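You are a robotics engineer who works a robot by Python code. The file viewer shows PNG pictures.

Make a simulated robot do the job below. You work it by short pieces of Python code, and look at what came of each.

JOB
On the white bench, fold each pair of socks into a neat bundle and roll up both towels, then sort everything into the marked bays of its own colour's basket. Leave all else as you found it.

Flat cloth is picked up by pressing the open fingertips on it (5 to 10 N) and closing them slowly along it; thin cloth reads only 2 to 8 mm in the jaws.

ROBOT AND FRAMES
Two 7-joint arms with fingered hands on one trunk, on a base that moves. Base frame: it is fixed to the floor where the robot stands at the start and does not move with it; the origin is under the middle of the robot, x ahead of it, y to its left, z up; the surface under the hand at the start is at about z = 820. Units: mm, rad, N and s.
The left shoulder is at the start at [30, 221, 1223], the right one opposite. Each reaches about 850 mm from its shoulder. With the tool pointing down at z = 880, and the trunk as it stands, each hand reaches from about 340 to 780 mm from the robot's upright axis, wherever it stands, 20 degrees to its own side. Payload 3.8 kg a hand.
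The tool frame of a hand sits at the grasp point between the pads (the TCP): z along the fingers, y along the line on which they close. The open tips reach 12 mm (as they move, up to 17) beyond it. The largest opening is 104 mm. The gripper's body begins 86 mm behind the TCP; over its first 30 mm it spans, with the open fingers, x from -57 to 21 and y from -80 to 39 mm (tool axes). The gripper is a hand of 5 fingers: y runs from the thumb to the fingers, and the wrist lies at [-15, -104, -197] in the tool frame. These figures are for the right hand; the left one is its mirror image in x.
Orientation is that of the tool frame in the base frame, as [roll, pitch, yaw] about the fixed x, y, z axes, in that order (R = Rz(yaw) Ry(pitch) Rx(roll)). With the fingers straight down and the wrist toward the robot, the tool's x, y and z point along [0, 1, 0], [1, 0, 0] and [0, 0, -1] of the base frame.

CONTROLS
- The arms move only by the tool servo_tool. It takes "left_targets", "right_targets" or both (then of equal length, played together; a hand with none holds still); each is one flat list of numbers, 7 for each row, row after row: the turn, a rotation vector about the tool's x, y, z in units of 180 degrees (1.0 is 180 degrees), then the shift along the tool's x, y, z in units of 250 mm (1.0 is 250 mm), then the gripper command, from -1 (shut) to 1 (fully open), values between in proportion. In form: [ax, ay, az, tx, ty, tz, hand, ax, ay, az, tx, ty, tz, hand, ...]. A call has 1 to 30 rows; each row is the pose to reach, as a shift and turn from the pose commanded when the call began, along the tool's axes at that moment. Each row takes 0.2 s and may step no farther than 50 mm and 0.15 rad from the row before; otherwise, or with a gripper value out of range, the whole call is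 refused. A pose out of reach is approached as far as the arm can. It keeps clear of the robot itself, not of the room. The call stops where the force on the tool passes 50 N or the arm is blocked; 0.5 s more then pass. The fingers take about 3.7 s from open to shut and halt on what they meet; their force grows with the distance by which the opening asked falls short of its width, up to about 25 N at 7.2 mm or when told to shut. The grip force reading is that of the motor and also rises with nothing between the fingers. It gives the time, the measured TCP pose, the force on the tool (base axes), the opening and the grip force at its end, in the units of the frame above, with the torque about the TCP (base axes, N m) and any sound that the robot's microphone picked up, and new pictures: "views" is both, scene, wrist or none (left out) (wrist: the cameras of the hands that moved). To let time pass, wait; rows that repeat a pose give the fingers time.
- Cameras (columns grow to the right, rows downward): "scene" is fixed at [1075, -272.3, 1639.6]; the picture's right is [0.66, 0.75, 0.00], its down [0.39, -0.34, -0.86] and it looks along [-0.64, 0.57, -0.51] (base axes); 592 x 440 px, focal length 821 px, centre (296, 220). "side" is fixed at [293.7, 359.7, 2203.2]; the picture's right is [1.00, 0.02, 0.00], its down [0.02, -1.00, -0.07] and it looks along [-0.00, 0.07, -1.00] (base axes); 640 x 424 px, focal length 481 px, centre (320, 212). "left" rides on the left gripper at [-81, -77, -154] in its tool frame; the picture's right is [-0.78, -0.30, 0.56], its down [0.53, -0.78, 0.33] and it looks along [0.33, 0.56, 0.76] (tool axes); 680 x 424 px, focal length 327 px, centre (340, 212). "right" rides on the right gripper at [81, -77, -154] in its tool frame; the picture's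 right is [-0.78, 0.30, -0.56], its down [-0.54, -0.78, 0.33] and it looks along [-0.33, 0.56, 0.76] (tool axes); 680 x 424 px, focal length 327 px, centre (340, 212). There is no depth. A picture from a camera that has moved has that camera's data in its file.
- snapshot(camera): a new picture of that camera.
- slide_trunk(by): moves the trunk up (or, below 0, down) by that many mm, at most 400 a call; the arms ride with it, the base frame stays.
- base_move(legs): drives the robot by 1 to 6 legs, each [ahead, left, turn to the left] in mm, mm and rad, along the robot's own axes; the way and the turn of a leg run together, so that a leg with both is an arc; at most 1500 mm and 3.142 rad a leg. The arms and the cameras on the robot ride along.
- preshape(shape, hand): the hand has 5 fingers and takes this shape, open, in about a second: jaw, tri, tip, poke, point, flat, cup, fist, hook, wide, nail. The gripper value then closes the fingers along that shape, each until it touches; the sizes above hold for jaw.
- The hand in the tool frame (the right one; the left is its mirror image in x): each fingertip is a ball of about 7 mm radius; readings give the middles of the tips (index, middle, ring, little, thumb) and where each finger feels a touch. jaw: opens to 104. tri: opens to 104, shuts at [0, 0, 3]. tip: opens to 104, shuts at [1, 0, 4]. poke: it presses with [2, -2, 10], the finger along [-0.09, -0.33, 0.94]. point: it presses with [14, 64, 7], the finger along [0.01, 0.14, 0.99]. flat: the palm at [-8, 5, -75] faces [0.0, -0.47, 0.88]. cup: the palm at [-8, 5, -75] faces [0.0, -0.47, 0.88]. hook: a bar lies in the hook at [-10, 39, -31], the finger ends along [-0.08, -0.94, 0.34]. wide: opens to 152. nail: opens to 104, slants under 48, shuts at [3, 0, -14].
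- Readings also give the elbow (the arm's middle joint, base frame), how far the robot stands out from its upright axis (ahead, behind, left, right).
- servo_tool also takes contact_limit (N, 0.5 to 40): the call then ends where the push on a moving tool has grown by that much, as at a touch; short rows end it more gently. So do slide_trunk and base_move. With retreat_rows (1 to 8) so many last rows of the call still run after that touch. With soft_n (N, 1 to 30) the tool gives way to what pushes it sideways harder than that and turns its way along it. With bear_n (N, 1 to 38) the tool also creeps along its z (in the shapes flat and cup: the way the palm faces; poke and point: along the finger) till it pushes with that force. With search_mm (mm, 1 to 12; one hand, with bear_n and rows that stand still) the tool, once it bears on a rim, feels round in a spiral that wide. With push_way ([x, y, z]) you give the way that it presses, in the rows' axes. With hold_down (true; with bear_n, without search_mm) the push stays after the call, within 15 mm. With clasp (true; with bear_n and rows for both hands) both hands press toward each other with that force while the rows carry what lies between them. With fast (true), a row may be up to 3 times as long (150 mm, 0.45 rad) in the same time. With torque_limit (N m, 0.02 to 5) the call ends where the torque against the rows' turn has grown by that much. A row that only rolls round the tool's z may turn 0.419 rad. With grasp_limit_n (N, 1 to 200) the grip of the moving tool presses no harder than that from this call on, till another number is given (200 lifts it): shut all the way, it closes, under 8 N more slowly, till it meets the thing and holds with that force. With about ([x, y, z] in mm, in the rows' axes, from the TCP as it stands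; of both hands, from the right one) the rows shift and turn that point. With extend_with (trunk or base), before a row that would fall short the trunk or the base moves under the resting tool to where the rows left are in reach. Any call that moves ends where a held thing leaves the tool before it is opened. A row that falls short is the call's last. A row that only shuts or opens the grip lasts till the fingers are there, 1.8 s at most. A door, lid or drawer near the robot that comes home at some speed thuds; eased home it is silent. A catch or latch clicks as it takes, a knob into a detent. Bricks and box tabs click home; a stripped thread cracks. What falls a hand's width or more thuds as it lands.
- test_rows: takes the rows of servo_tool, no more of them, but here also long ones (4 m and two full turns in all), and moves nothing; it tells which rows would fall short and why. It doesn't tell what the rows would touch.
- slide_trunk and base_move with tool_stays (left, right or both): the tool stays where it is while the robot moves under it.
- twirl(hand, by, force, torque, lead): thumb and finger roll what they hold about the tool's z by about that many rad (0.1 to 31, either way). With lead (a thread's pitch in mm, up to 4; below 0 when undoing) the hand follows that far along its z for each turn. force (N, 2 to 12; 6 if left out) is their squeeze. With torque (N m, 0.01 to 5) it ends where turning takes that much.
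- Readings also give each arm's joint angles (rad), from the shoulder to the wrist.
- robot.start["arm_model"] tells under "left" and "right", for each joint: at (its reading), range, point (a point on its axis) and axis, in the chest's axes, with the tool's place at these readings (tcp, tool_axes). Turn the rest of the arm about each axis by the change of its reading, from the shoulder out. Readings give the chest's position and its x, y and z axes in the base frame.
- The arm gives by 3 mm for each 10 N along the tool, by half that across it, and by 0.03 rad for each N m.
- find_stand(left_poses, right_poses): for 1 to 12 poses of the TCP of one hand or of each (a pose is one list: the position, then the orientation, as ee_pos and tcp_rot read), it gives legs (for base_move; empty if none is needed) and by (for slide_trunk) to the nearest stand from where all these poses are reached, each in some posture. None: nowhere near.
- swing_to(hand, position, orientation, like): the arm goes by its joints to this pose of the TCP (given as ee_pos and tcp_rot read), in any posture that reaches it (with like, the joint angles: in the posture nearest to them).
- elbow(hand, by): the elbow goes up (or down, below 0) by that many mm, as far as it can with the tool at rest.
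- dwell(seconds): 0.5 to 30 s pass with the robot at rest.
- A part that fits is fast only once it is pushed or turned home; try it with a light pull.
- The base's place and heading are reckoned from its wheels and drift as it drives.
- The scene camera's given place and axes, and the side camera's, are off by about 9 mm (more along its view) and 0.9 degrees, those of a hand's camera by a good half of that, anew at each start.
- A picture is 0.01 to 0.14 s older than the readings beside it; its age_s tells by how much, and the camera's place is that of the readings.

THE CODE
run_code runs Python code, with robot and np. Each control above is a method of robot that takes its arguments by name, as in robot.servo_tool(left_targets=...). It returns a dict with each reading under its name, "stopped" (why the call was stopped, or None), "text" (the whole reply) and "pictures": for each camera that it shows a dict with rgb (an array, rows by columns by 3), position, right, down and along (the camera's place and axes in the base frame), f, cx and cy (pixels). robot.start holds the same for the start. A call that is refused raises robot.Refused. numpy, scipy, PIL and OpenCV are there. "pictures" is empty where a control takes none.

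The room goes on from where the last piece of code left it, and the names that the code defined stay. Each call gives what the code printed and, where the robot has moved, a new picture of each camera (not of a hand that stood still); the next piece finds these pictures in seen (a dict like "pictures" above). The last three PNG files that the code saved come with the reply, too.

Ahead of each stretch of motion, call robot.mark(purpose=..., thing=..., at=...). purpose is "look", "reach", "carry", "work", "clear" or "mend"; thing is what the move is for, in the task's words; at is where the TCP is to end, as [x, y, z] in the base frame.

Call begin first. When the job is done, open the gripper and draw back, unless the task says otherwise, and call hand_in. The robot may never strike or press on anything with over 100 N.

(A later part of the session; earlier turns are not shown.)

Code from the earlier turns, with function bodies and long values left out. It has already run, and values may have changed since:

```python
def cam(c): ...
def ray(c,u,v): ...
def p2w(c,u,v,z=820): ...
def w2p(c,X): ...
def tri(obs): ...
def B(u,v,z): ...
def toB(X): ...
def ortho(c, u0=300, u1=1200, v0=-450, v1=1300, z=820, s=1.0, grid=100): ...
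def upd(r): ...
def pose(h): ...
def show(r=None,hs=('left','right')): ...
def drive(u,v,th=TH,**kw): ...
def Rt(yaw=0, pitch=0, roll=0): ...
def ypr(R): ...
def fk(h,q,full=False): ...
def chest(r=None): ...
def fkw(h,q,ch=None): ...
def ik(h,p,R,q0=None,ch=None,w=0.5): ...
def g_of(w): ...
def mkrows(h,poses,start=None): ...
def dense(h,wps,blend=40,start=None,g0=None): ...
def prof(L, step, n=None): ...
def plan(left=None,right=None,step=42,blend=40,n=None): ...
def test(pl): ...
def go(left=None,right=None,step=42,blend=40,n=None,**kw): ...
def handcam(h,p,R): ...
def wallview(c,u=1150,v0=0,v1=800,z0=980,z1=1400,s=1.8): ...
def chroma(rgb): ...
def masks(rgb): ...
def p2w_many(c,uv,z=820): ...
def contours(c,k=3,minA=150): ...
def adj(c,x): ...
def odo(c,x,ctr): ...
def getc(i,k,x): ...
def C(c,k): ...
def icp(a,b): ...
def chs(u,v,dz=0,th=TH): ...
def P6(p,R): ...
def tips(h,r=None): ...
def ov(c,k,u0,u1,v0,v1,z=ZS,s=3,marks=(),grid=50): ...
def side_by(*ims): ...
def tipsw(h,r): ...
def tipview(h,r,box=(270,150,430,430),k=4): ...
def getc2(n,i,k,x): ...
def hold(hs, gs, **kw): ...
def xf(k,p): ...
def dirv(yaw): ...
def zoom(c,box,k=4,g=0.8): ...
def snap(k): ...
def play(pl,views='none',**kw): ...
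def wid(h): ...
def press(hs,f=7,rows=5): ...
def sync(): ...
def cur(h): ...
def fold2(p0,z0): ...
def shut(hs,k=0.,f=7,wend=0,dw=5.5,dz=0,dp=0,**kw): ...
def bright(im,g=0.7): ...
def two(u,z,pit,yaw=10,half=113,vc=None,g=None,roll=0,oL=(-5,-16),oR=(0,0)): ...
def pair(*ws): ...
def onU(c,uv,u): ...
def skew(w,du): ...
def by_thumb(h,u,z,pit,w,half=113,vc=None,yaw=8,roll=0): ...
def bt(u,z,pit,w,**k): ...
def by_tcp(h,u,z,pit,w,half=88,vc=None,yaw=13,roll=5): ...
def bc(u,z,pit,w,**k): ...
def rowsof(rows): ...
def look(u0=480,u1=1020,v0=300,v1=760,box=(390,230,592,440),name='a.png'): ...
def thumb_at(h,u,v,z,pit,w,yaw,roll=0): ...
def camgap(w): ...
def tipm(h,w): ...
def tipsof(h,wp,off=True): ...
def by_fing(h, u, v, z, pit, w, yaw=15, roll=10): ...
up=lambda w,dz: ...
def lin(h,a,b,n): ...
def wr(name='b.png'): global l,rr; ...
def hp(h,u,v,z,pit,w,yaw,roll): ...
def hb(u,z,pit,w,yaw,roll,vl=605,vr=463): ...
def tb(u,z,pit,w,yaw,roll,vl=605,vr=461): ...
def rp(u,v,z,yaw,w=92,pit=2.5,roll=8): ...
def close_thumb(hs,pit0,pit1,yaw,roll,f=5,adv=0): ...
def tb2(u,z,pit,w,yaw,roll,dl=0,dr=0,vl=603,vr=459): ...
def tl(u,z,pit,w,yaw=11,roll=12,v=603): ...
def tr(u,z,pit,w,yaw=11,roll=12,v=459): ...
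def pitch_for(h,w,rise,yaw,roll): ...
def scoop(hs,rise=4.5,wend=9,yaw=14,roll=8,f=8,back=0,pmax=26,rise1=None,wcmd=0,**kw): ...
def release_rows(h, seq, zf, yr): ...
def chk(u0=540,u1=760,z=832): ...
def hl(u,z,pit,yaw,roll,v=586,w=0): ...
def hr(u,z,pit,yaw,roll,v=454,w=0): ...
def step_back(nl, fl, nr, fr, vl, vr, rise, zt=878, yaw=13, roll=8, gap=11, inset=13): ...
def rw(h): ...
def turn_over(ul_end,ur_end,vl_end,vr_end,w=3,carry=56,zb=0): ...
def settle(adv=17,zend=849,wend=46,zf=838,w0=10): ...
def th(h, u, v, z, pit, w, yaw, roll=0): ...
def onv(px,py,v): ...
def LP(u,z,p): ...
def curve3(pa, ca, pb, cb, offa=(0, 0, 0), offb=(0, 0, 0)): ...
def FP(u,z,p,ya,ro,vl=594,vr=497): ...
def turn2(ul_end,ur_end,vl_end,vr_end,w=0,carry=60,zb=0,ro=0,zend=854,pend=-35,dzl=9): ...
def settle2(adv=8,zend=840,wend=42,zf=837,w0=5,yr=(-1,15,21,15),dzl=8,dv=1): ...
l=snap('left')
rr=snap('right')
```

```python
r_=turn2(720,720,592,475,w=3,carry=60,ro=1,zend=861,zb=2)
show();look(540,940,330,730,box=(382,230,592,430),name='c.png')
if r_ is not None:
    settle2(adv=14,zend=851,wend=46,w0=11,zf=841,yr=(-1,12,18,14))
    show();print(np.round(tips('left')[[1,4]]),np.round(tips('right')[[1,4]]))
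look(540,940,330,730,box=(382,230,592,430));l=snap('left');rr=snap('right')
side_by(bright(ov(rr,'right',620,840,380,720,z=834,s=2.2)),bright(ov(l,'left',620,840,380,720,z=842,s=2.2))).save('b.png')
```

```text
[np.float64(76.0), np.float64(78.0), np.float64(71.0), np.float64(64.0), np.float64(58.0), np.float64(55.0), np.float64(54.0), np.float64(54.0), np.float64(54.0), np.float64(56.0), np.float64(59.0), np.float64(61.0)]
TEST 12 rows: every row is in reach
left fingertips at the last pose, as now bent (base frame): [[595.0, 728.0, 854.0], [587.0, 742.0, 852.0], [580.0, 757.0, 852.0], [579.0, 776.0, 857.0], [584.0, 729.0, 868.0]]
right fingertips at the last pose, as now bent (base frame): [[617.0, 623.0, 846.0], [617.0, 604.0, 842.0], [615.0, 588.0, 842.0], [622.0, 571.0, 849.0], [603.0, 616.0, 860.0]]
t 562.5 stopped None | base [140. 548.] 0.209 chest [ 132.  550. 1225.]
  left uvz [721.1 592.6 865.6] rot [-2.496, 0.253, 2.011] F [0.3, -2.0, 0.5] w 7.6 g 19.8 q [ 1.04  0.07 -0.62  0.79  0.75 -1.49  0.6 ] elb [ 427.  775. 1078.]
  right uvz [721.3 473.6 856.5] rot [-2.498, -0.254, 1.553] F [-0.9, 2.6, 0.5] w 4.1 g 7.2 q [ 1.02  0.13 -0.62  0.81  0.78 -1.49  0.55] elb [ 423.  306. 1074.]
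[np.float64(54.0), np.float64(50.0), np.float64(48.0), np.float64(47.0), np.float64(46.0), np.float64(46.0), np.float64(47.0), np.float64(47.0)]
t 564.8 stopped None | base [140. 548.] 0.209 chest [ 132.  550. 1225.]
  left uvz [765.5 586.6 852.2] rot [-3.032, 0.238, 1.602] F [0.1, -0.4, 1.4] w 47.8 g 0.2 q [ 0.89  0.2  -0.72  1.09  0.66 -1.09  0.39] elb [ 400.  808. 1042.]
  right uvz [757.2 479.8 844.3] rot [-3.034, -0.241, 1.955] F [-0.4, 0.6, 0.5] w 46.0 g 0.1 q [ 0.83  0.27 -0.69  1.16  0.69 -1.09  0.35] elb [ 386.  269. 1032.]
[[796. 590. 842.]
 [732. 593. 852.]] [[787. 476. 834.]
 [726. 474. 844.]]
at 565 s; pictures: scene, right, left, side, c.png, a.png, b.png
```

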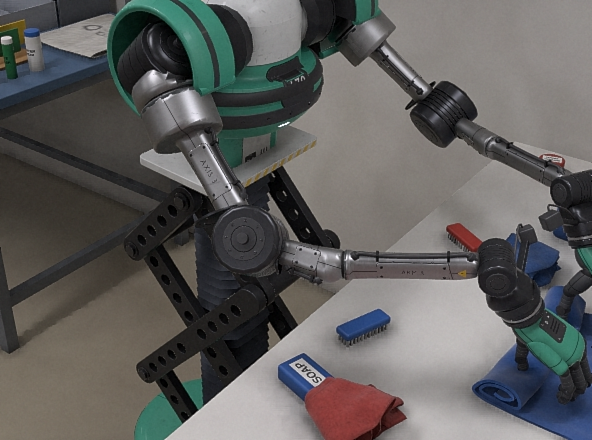

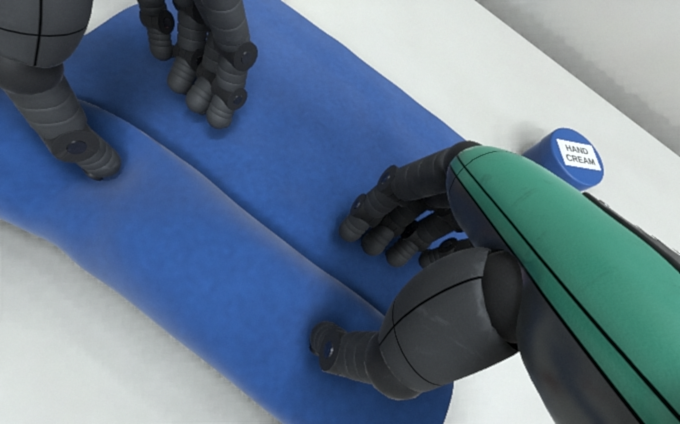

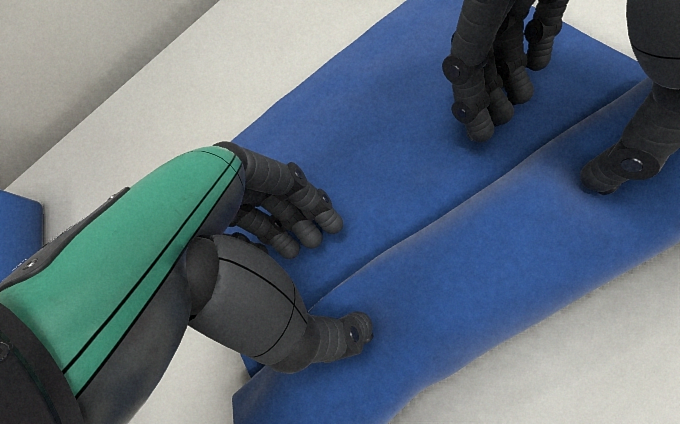

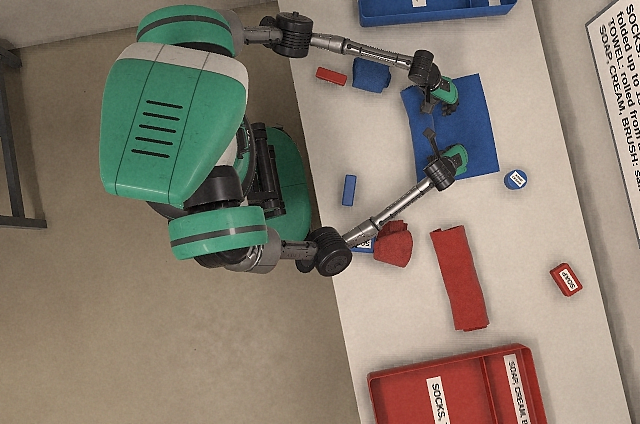

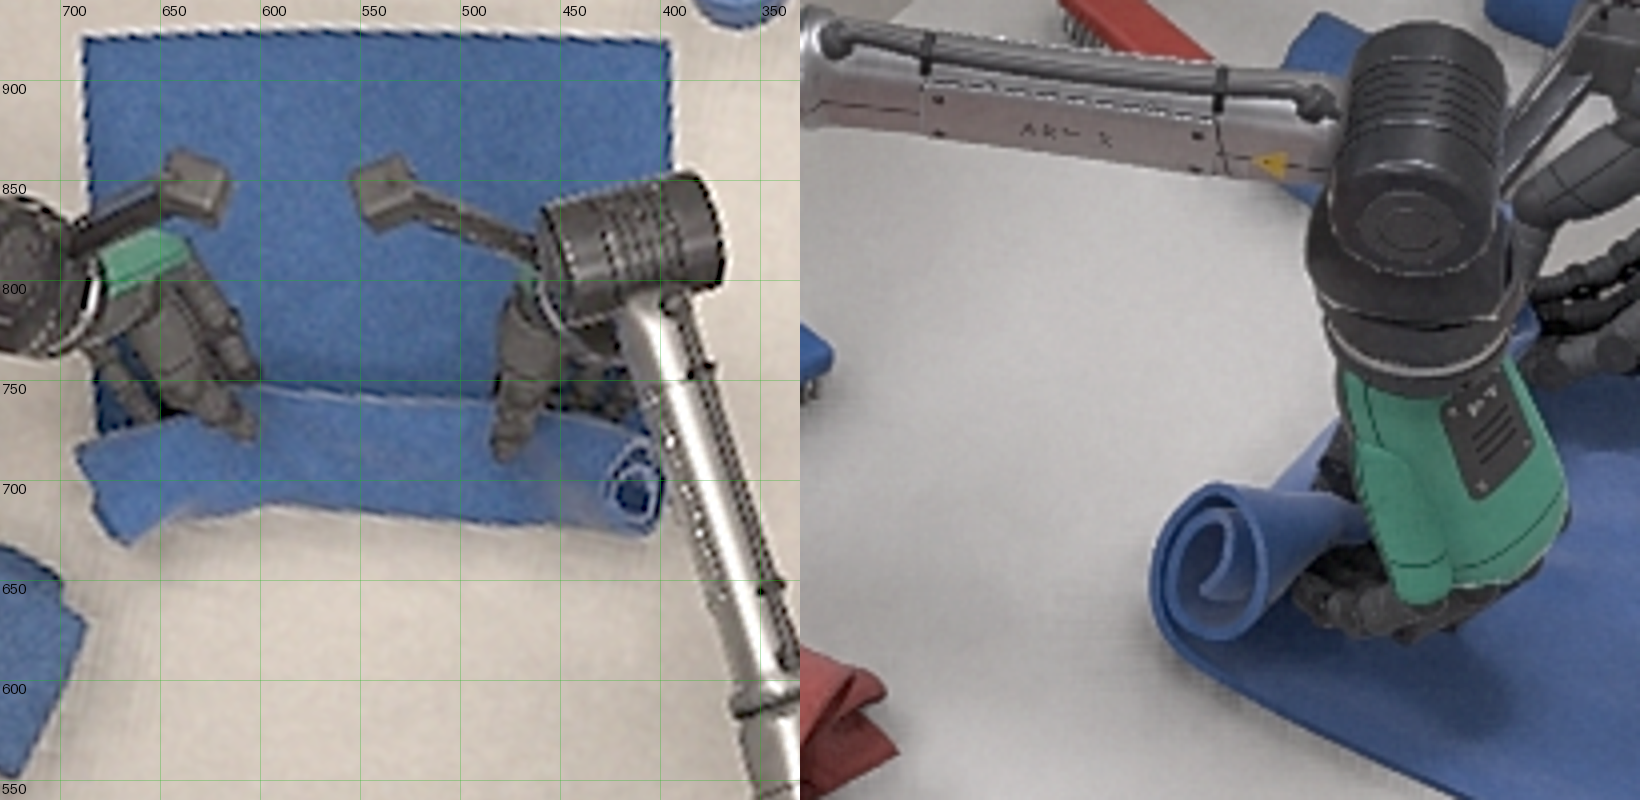

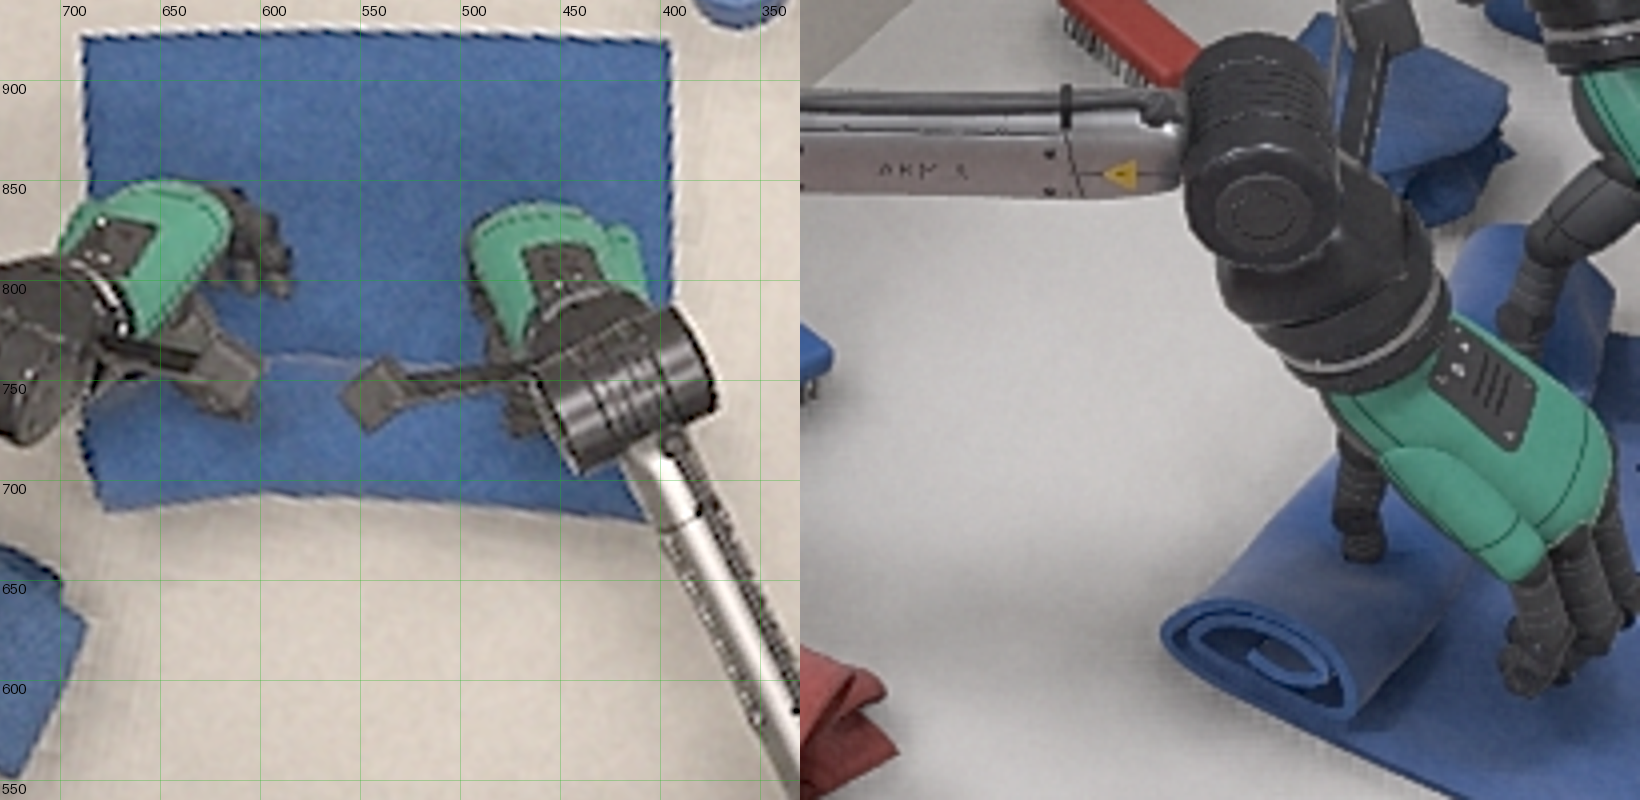

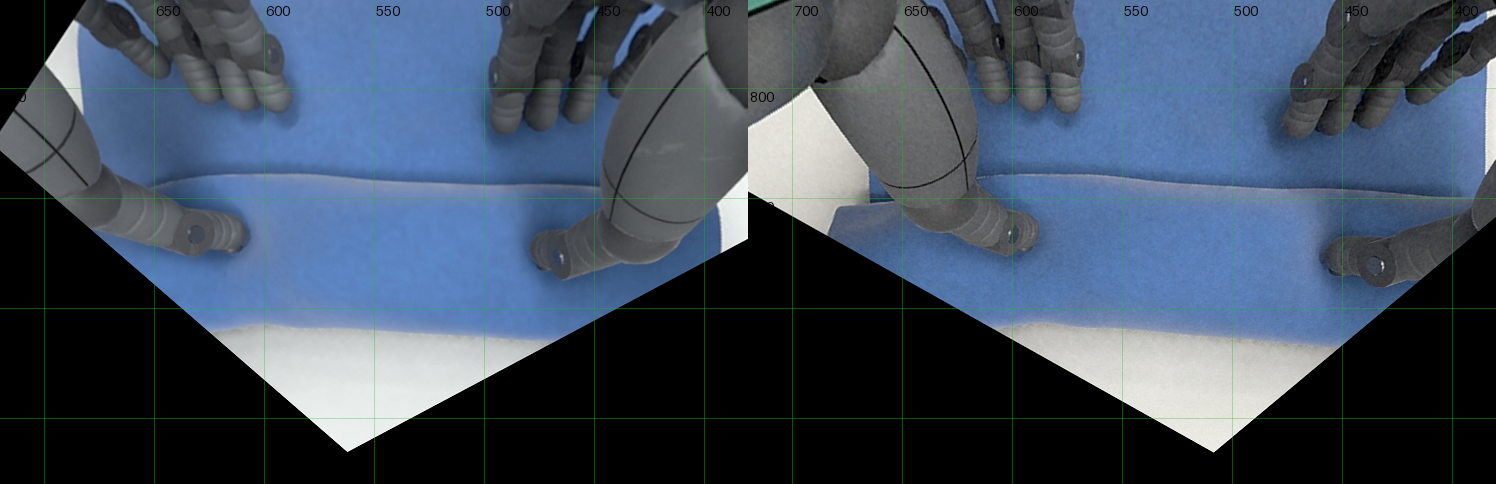

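```python
sync()
step_back(692,756,684,751,599,467,10.5,zt=886,yaw=13,roll=9,inset=12)
print(np.round(tips('left')[[1,4]]),np.round(tips('right')[[1,4]]))
wr('c.png')
scoop(('left','right'),rise=10.5,rise1=11,wend=17,yaw=13,roll=9,f=8,back=3,pmax=28,wcmd=4)
show();print(np.round(tips('left')),np.round(tips('right')))
look(540,940,330,730,box=(382,230,592,430));wr()
```

```text
[np.float64(46.0), np.float64(43.0), np.float64(45.0), np.float64(49.0), np.float64(55.0), np.float64(58.0), np.float64(58.0), np.float64(58.0)]
[[746. 594. 846.]
 [682. 597. 835.]] [[742. 473. 838.]
 [675. 468. 827.]]
t 573.1 stopped None | base [140. 548.] 0.209 chest [ 129.  551. 1225.]
  left uvz [725.1 589.  842.6] rot [2.693, 0.146, 1.487] F [-1.5, -1.5, 7.9] w 19.1 g 24.6 q [ 0.44  0.38 -0.7   1.59  0.08 -0.61  0.68] elb [295. 863. 972.]
  right uvz [720.2 477.8 836.4] rot [2.693, -0.143, 2.081] F [-1.0, 2.8, 9.4] w 13.3 g 25.0 q [ 0.39  0.44 -0.64  1.62  0.18 -0.57  0.57] elb [279. 222. 972.]
[[743. 579. 849.]
 [745. 595. 846.]
 [747. 613. 844.]
 [745. 629. 854.]
 [719. 588. 842.]] [[733. 488. 840.]
 [739. 471. 838.]
 [740. 453. 837.]
 [738. 438. 847.]
 [714. 481. 833.]]
at 573 s; pictures: scene, right, left, side, c.png, a.png, b.png
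```

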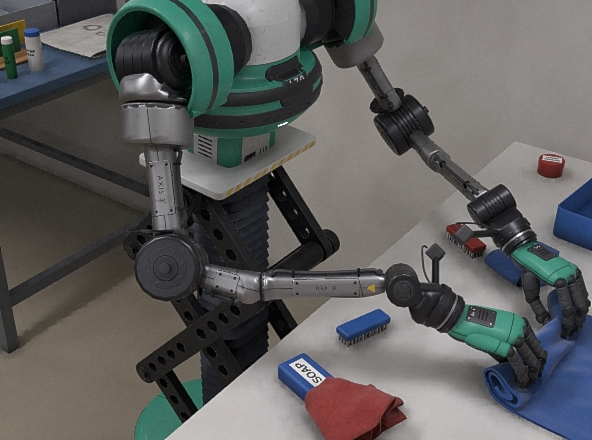

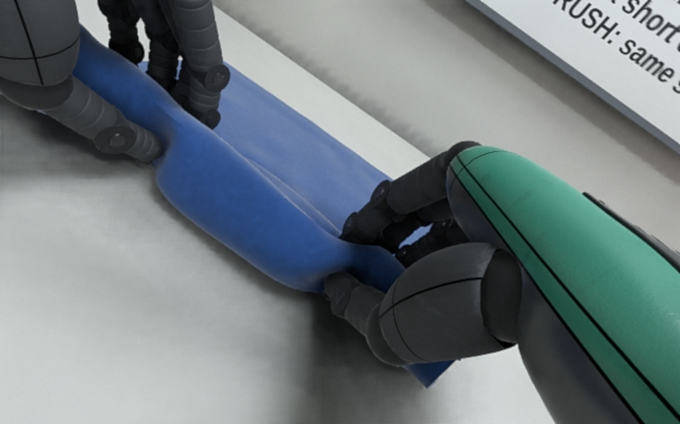

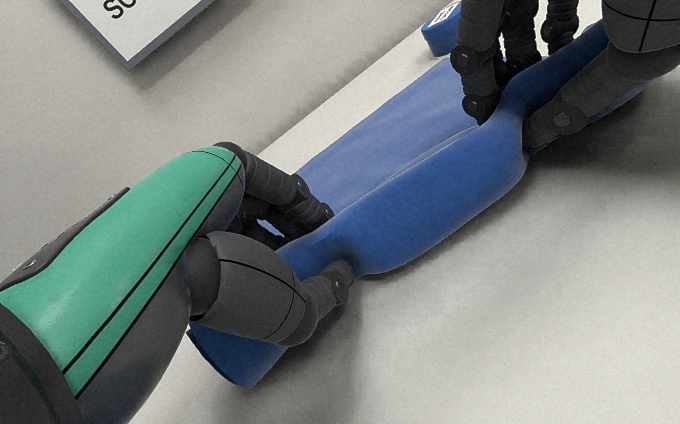

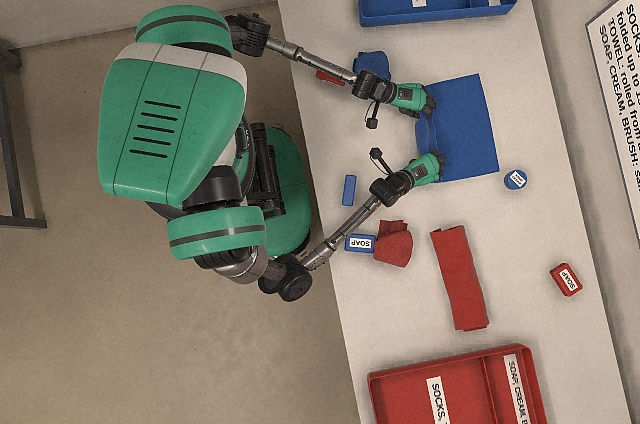

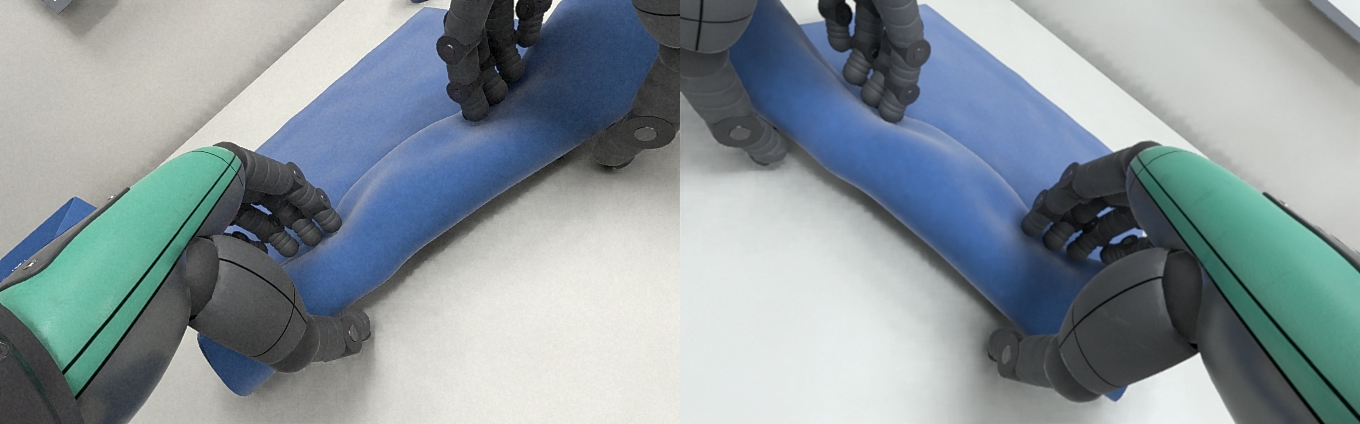

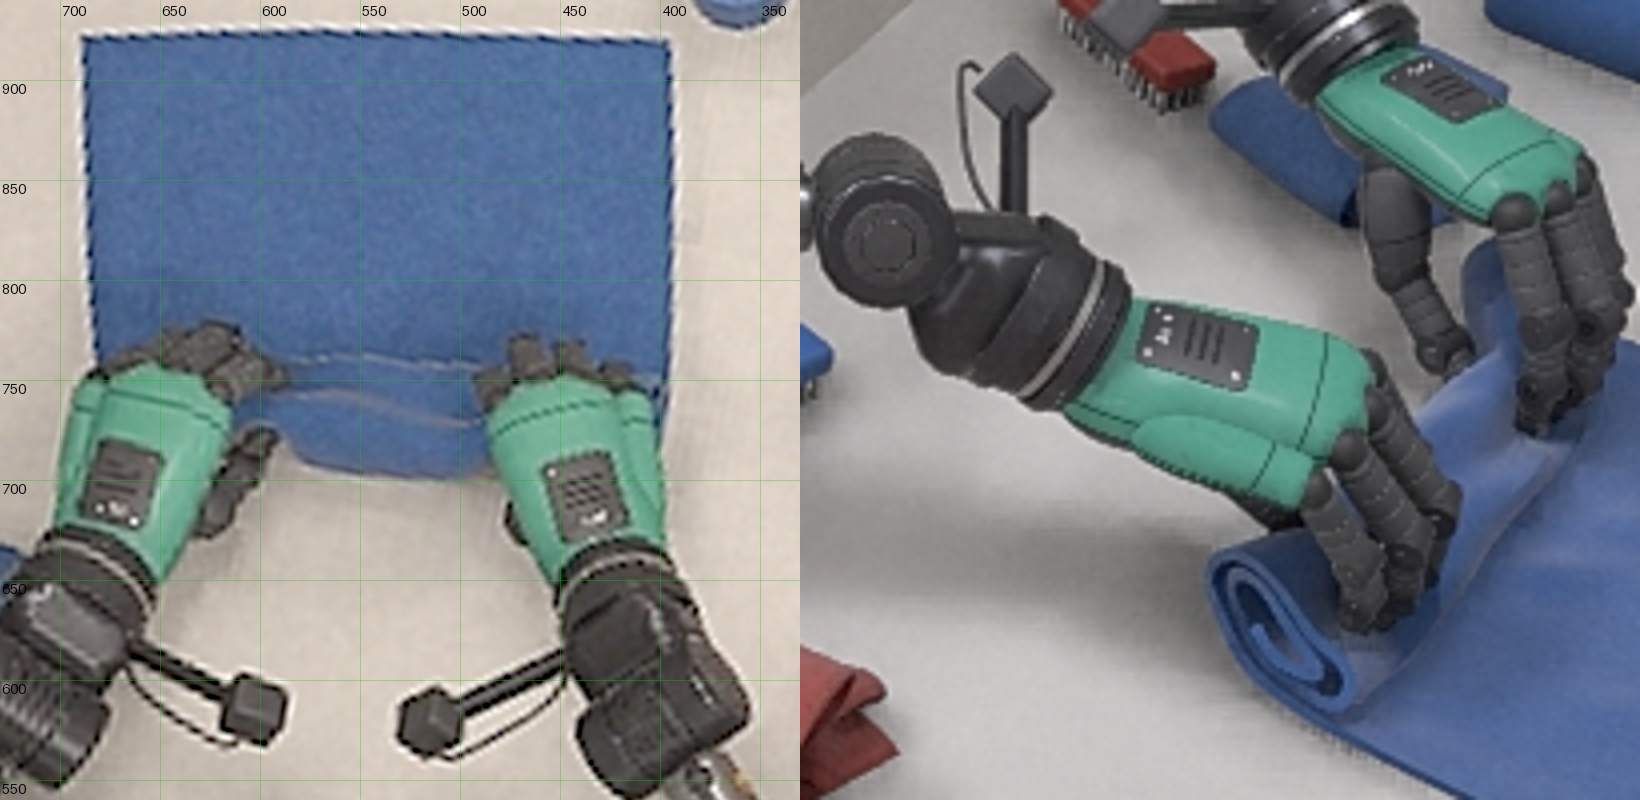

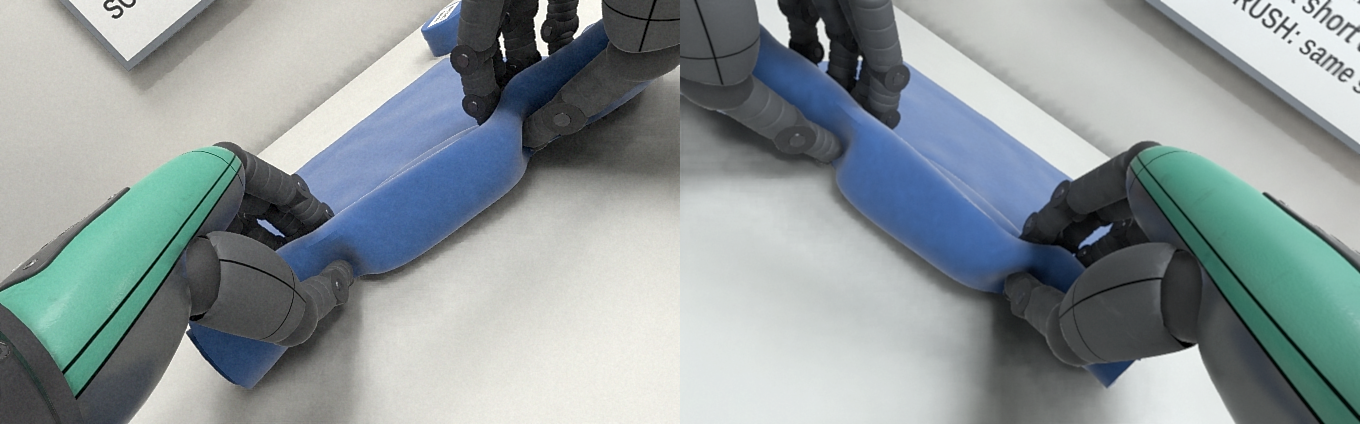

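```python
r_=turn2(726,724,579,466,w=6,carry=60,ro=1.5,zend=863,zb=3)
show();look(540,940,330,730,box=(382,230,592,430),name='c.png')
if r_ is not None:
    settle2(adv=16,zend=855,wend=48,w0=13,zf=842,yr=(-1,12,18.5,15))
    show();print(np.round(tips('left')[[1,4]]),np.round(tips('right')[[1,4]]))
look(540,940,330,730,box=(382,230,592,430));l=snap('left');rr=snap('right')
side_by(bright(ov(rr,'right',620,860,380,720,z=836,s=2.2)),bright(ov(l,'left',620,860,380,720,z=844,s=2.2))).save('b.png')
```

```text
[np.float64(72.0), np.float64(74.0), np.float64(69.0), np.float64(63.0), np.float64(57.0), np.float64(54.0), np.float64(52.0), np.float64(52.0), np.float64(53.0), np.float64(55.0), np.float64(58.0), np.float64(60.0)]
TEST 12 rows: every row is in reach
left fingertips at the last pose, as now bent (base frame): [[607.0, 717.0, 856.0], [598.0, 731.0, 854.0], [591.0, 746.0, 853.0], [590.0, 764.0, 860.0], [589.0, 716.0, 874.0]]
right fingertips at the last pose, as now bent (base frame): [[622.0, 613.0, 849.0], [622.0, 597.0, 844.0], [621.0, 579.0, 844.0], [628.0, 563.0, 851.0], [608.0, 608.0, 863.0]]
t 576.2 stopped None | base [140. 548.] 0.209 chest [ 132.  551. 1225.]
  left uvz [727.9 579.8 869.3] rot [-2.501, 0.259, 2.008] F [-0.1, -1.2, 0.0] w 8.7 g 12.4 q [ 1.08  0.02 -0.59  0.71  0.72 -1.48  0.58] elb [ 432.  760. 1088.]
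  right uvz [725.6 464.2 859.4] rot [-2.499, -0.26, 1.55] F [-0.2, 2.0, 0.2] w 5.3 g 0.6 q [ 1.04  0.15 -0.62  0.79  0.8  -1.48  0.53] elb [ 425.  303. 1078.]
[np.float64(56.0), np.float64(51.0), np.float64(49.0), np.float64(48.0), np.float64(47.0), np.float64(48.0), np.float64(48.0), np.float64(49.0)]
t 578.3 stopped None | base [140. 548.] 0.209 chest [ 132.  551. 1225.]
  left uvz [764.  574.6 861.6] rot [-3.003, 0.259, 1.612] F [-0.5, -0.1, 0.7] w 48.3 g 0.1 q [ 0.93  0.18 -0.75  1.06  0.7  -1.11  0.41] elb [ 407.  804. 1050.]
  right uvz [761.7 470.4 846.3] rot [-2.997, -0.259, 1.949] F [-0.2, 0.5, 0.6] w 48.1 g 0.1 q [ 0.86  0.26 -0.65  1.09  0.72 -1.12  0.3 ] elb [ 391.  272. 1038.]
[[795. 577. 851.]
 [732. 580. 864.]] [[793. 466. 836.]
 [729. 465. 848.]]
at 578 s; pictures: scene, right, left, side, c.png, a.png, b.png
```

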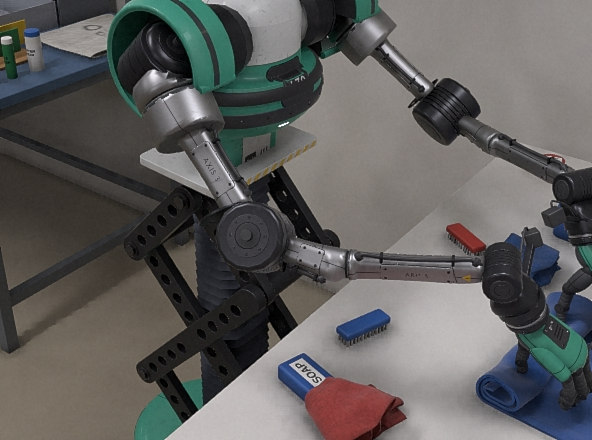

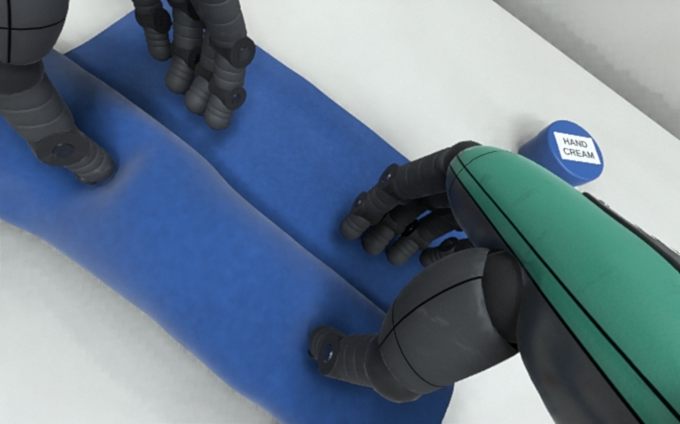

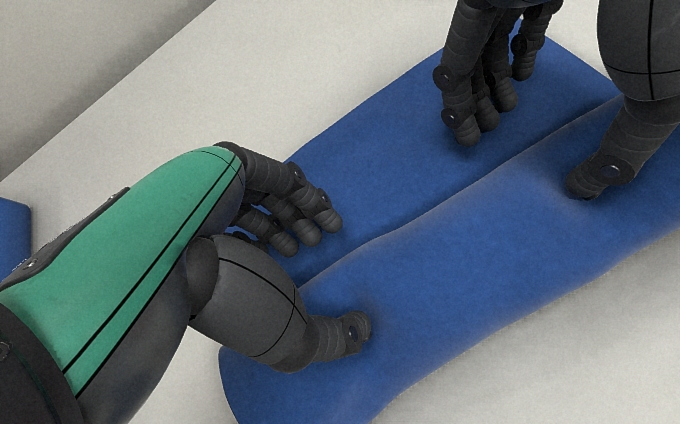

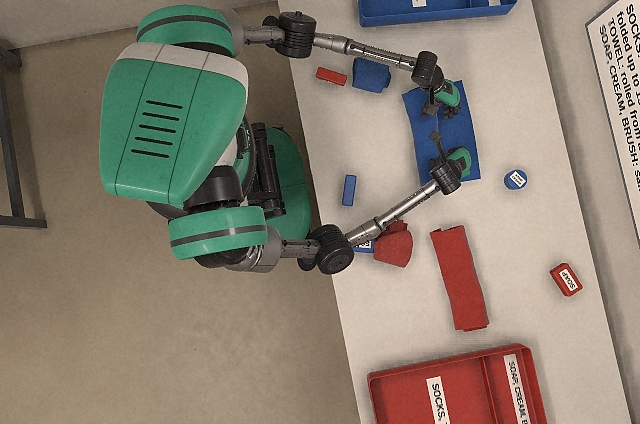

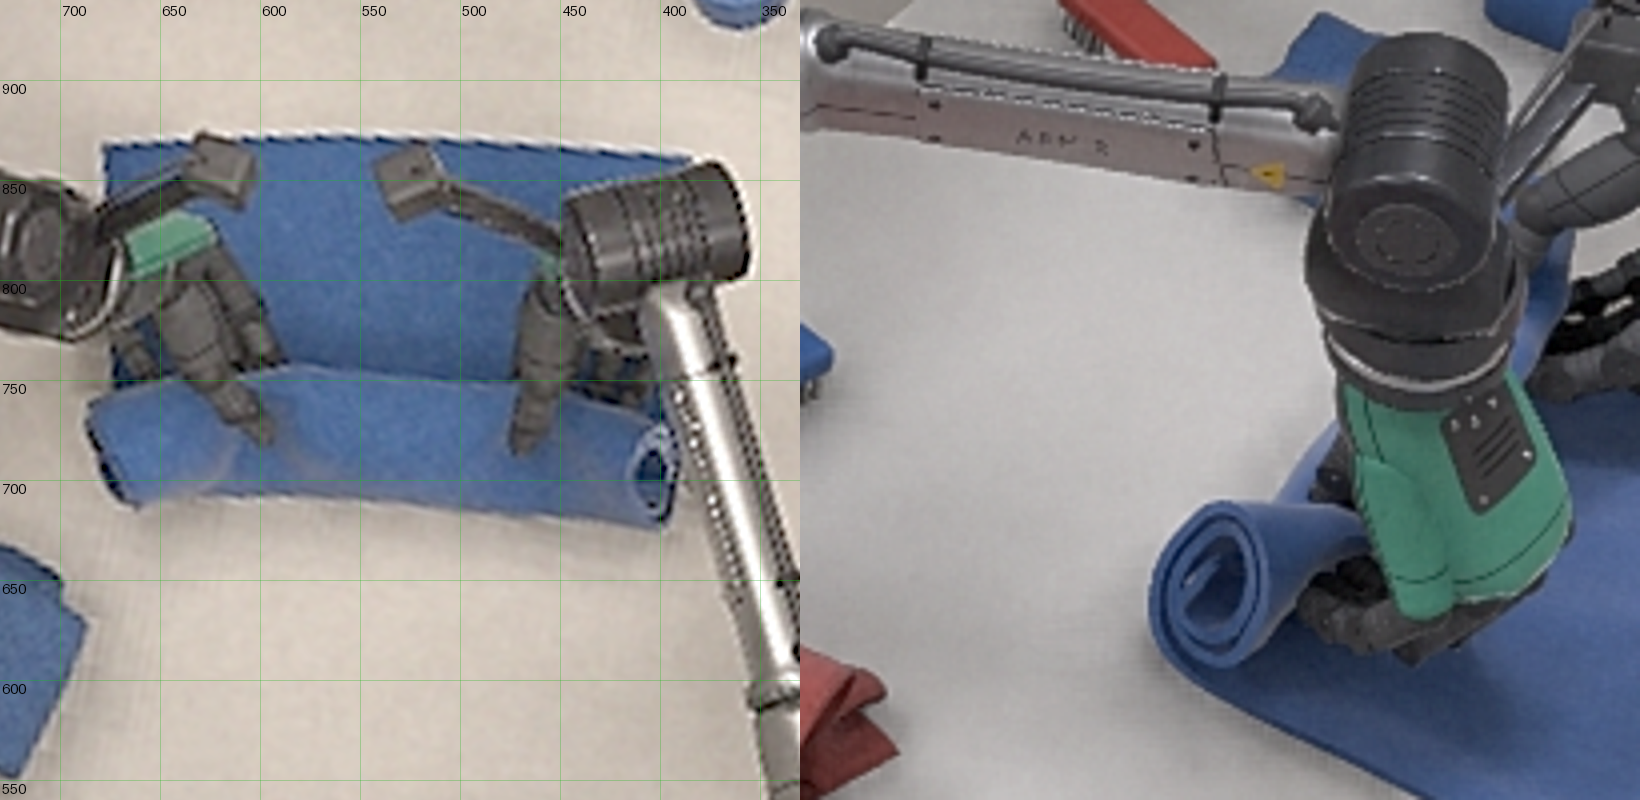

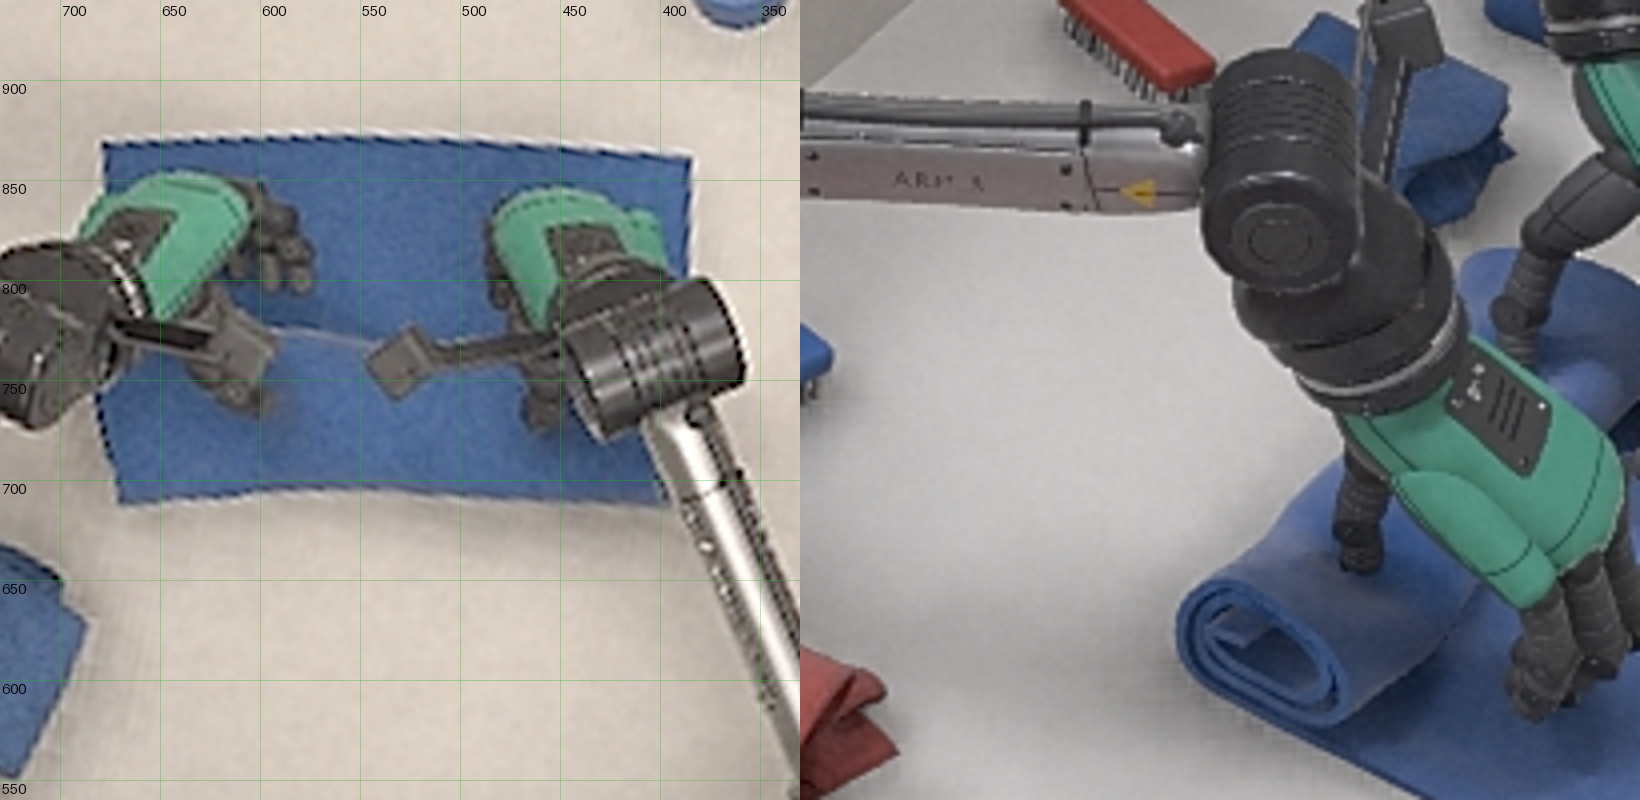

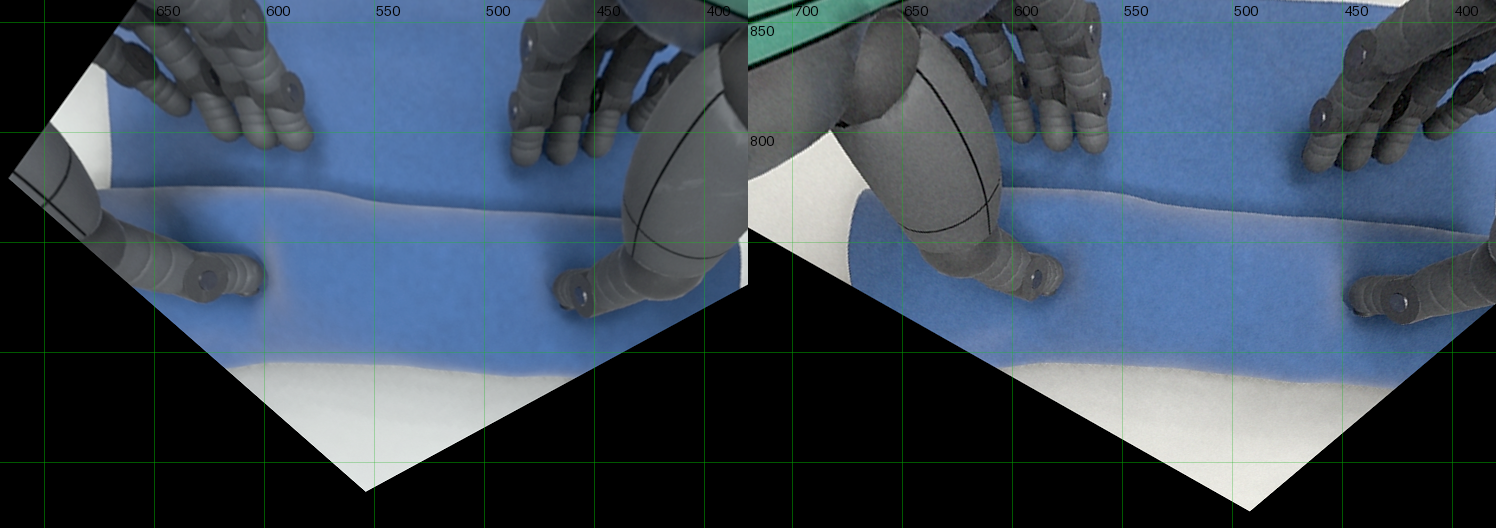

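```python
sync()
step_back(694,768,689,758,588,456,12,zt=890,yaw=13,roll=9,inset=13)
print(np.round(tips('left')[[1,4]]),np.round(tips('right')[[1,4]]))
wr('c.png')
scoop(('left','right'),rise=12,rise1=12,wend=20,yaw=13,roll=9,f=8,back=3,pmax=28,wcmd=6)
show();print(np.round(tips('left')),np.round(tips('right')))
look(540,940,330,730,box=(382,230,592,430));wr()
```

```text
[np.float64(46.0), np.float64(39.0), np.float64(38.0), np.float64(43.0), np.float64(48.0), np.float64(56.0), np.float64(58.0), np.float64(58.0), np.float64(58.0)]
[[756. 580. 851.]
 [685. 585. 838.]] [[746. 461. 839.]
 [679. 457. 825.]]
t 585.9 stopped None | base [140. 548.] 0.209 chest [ 129.  551. 1226.]
  left uvz [734.  578.4 849.4] rot [2.69, 0.143, 1.48] F [-0.4, -0.3, 9.5] w 17.9 g 25.1 q [ 0.5   0.38 -0.75  1.56  0.07 -0.62  0.72] elb [309. 860. 979.]
  right uvz [724.3 465.8 835.3] rot [2.699, -0.144, 2.08] F [-0.5, 1.2, 8.6] w 17.9 g 25.1 q [ 0.4   0.46 -0.63  1.6   0.22 -0.56  0.54] elb [280. 215. 975.]
[[750. 569. 854.]
 [755. 584. 852.]
 [757. 601. 851.]
 [754. 619. 860.]
 [728. 578. 848.]] [[740. 477. 840.]
 [744. 461. 837.]
 [745. 444. 837.]
 [744. 426. 846.]
 [716. 468. 832.]]
at 586 s; pictures: scene, right, left, side, c.png, a.png, b.png
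```

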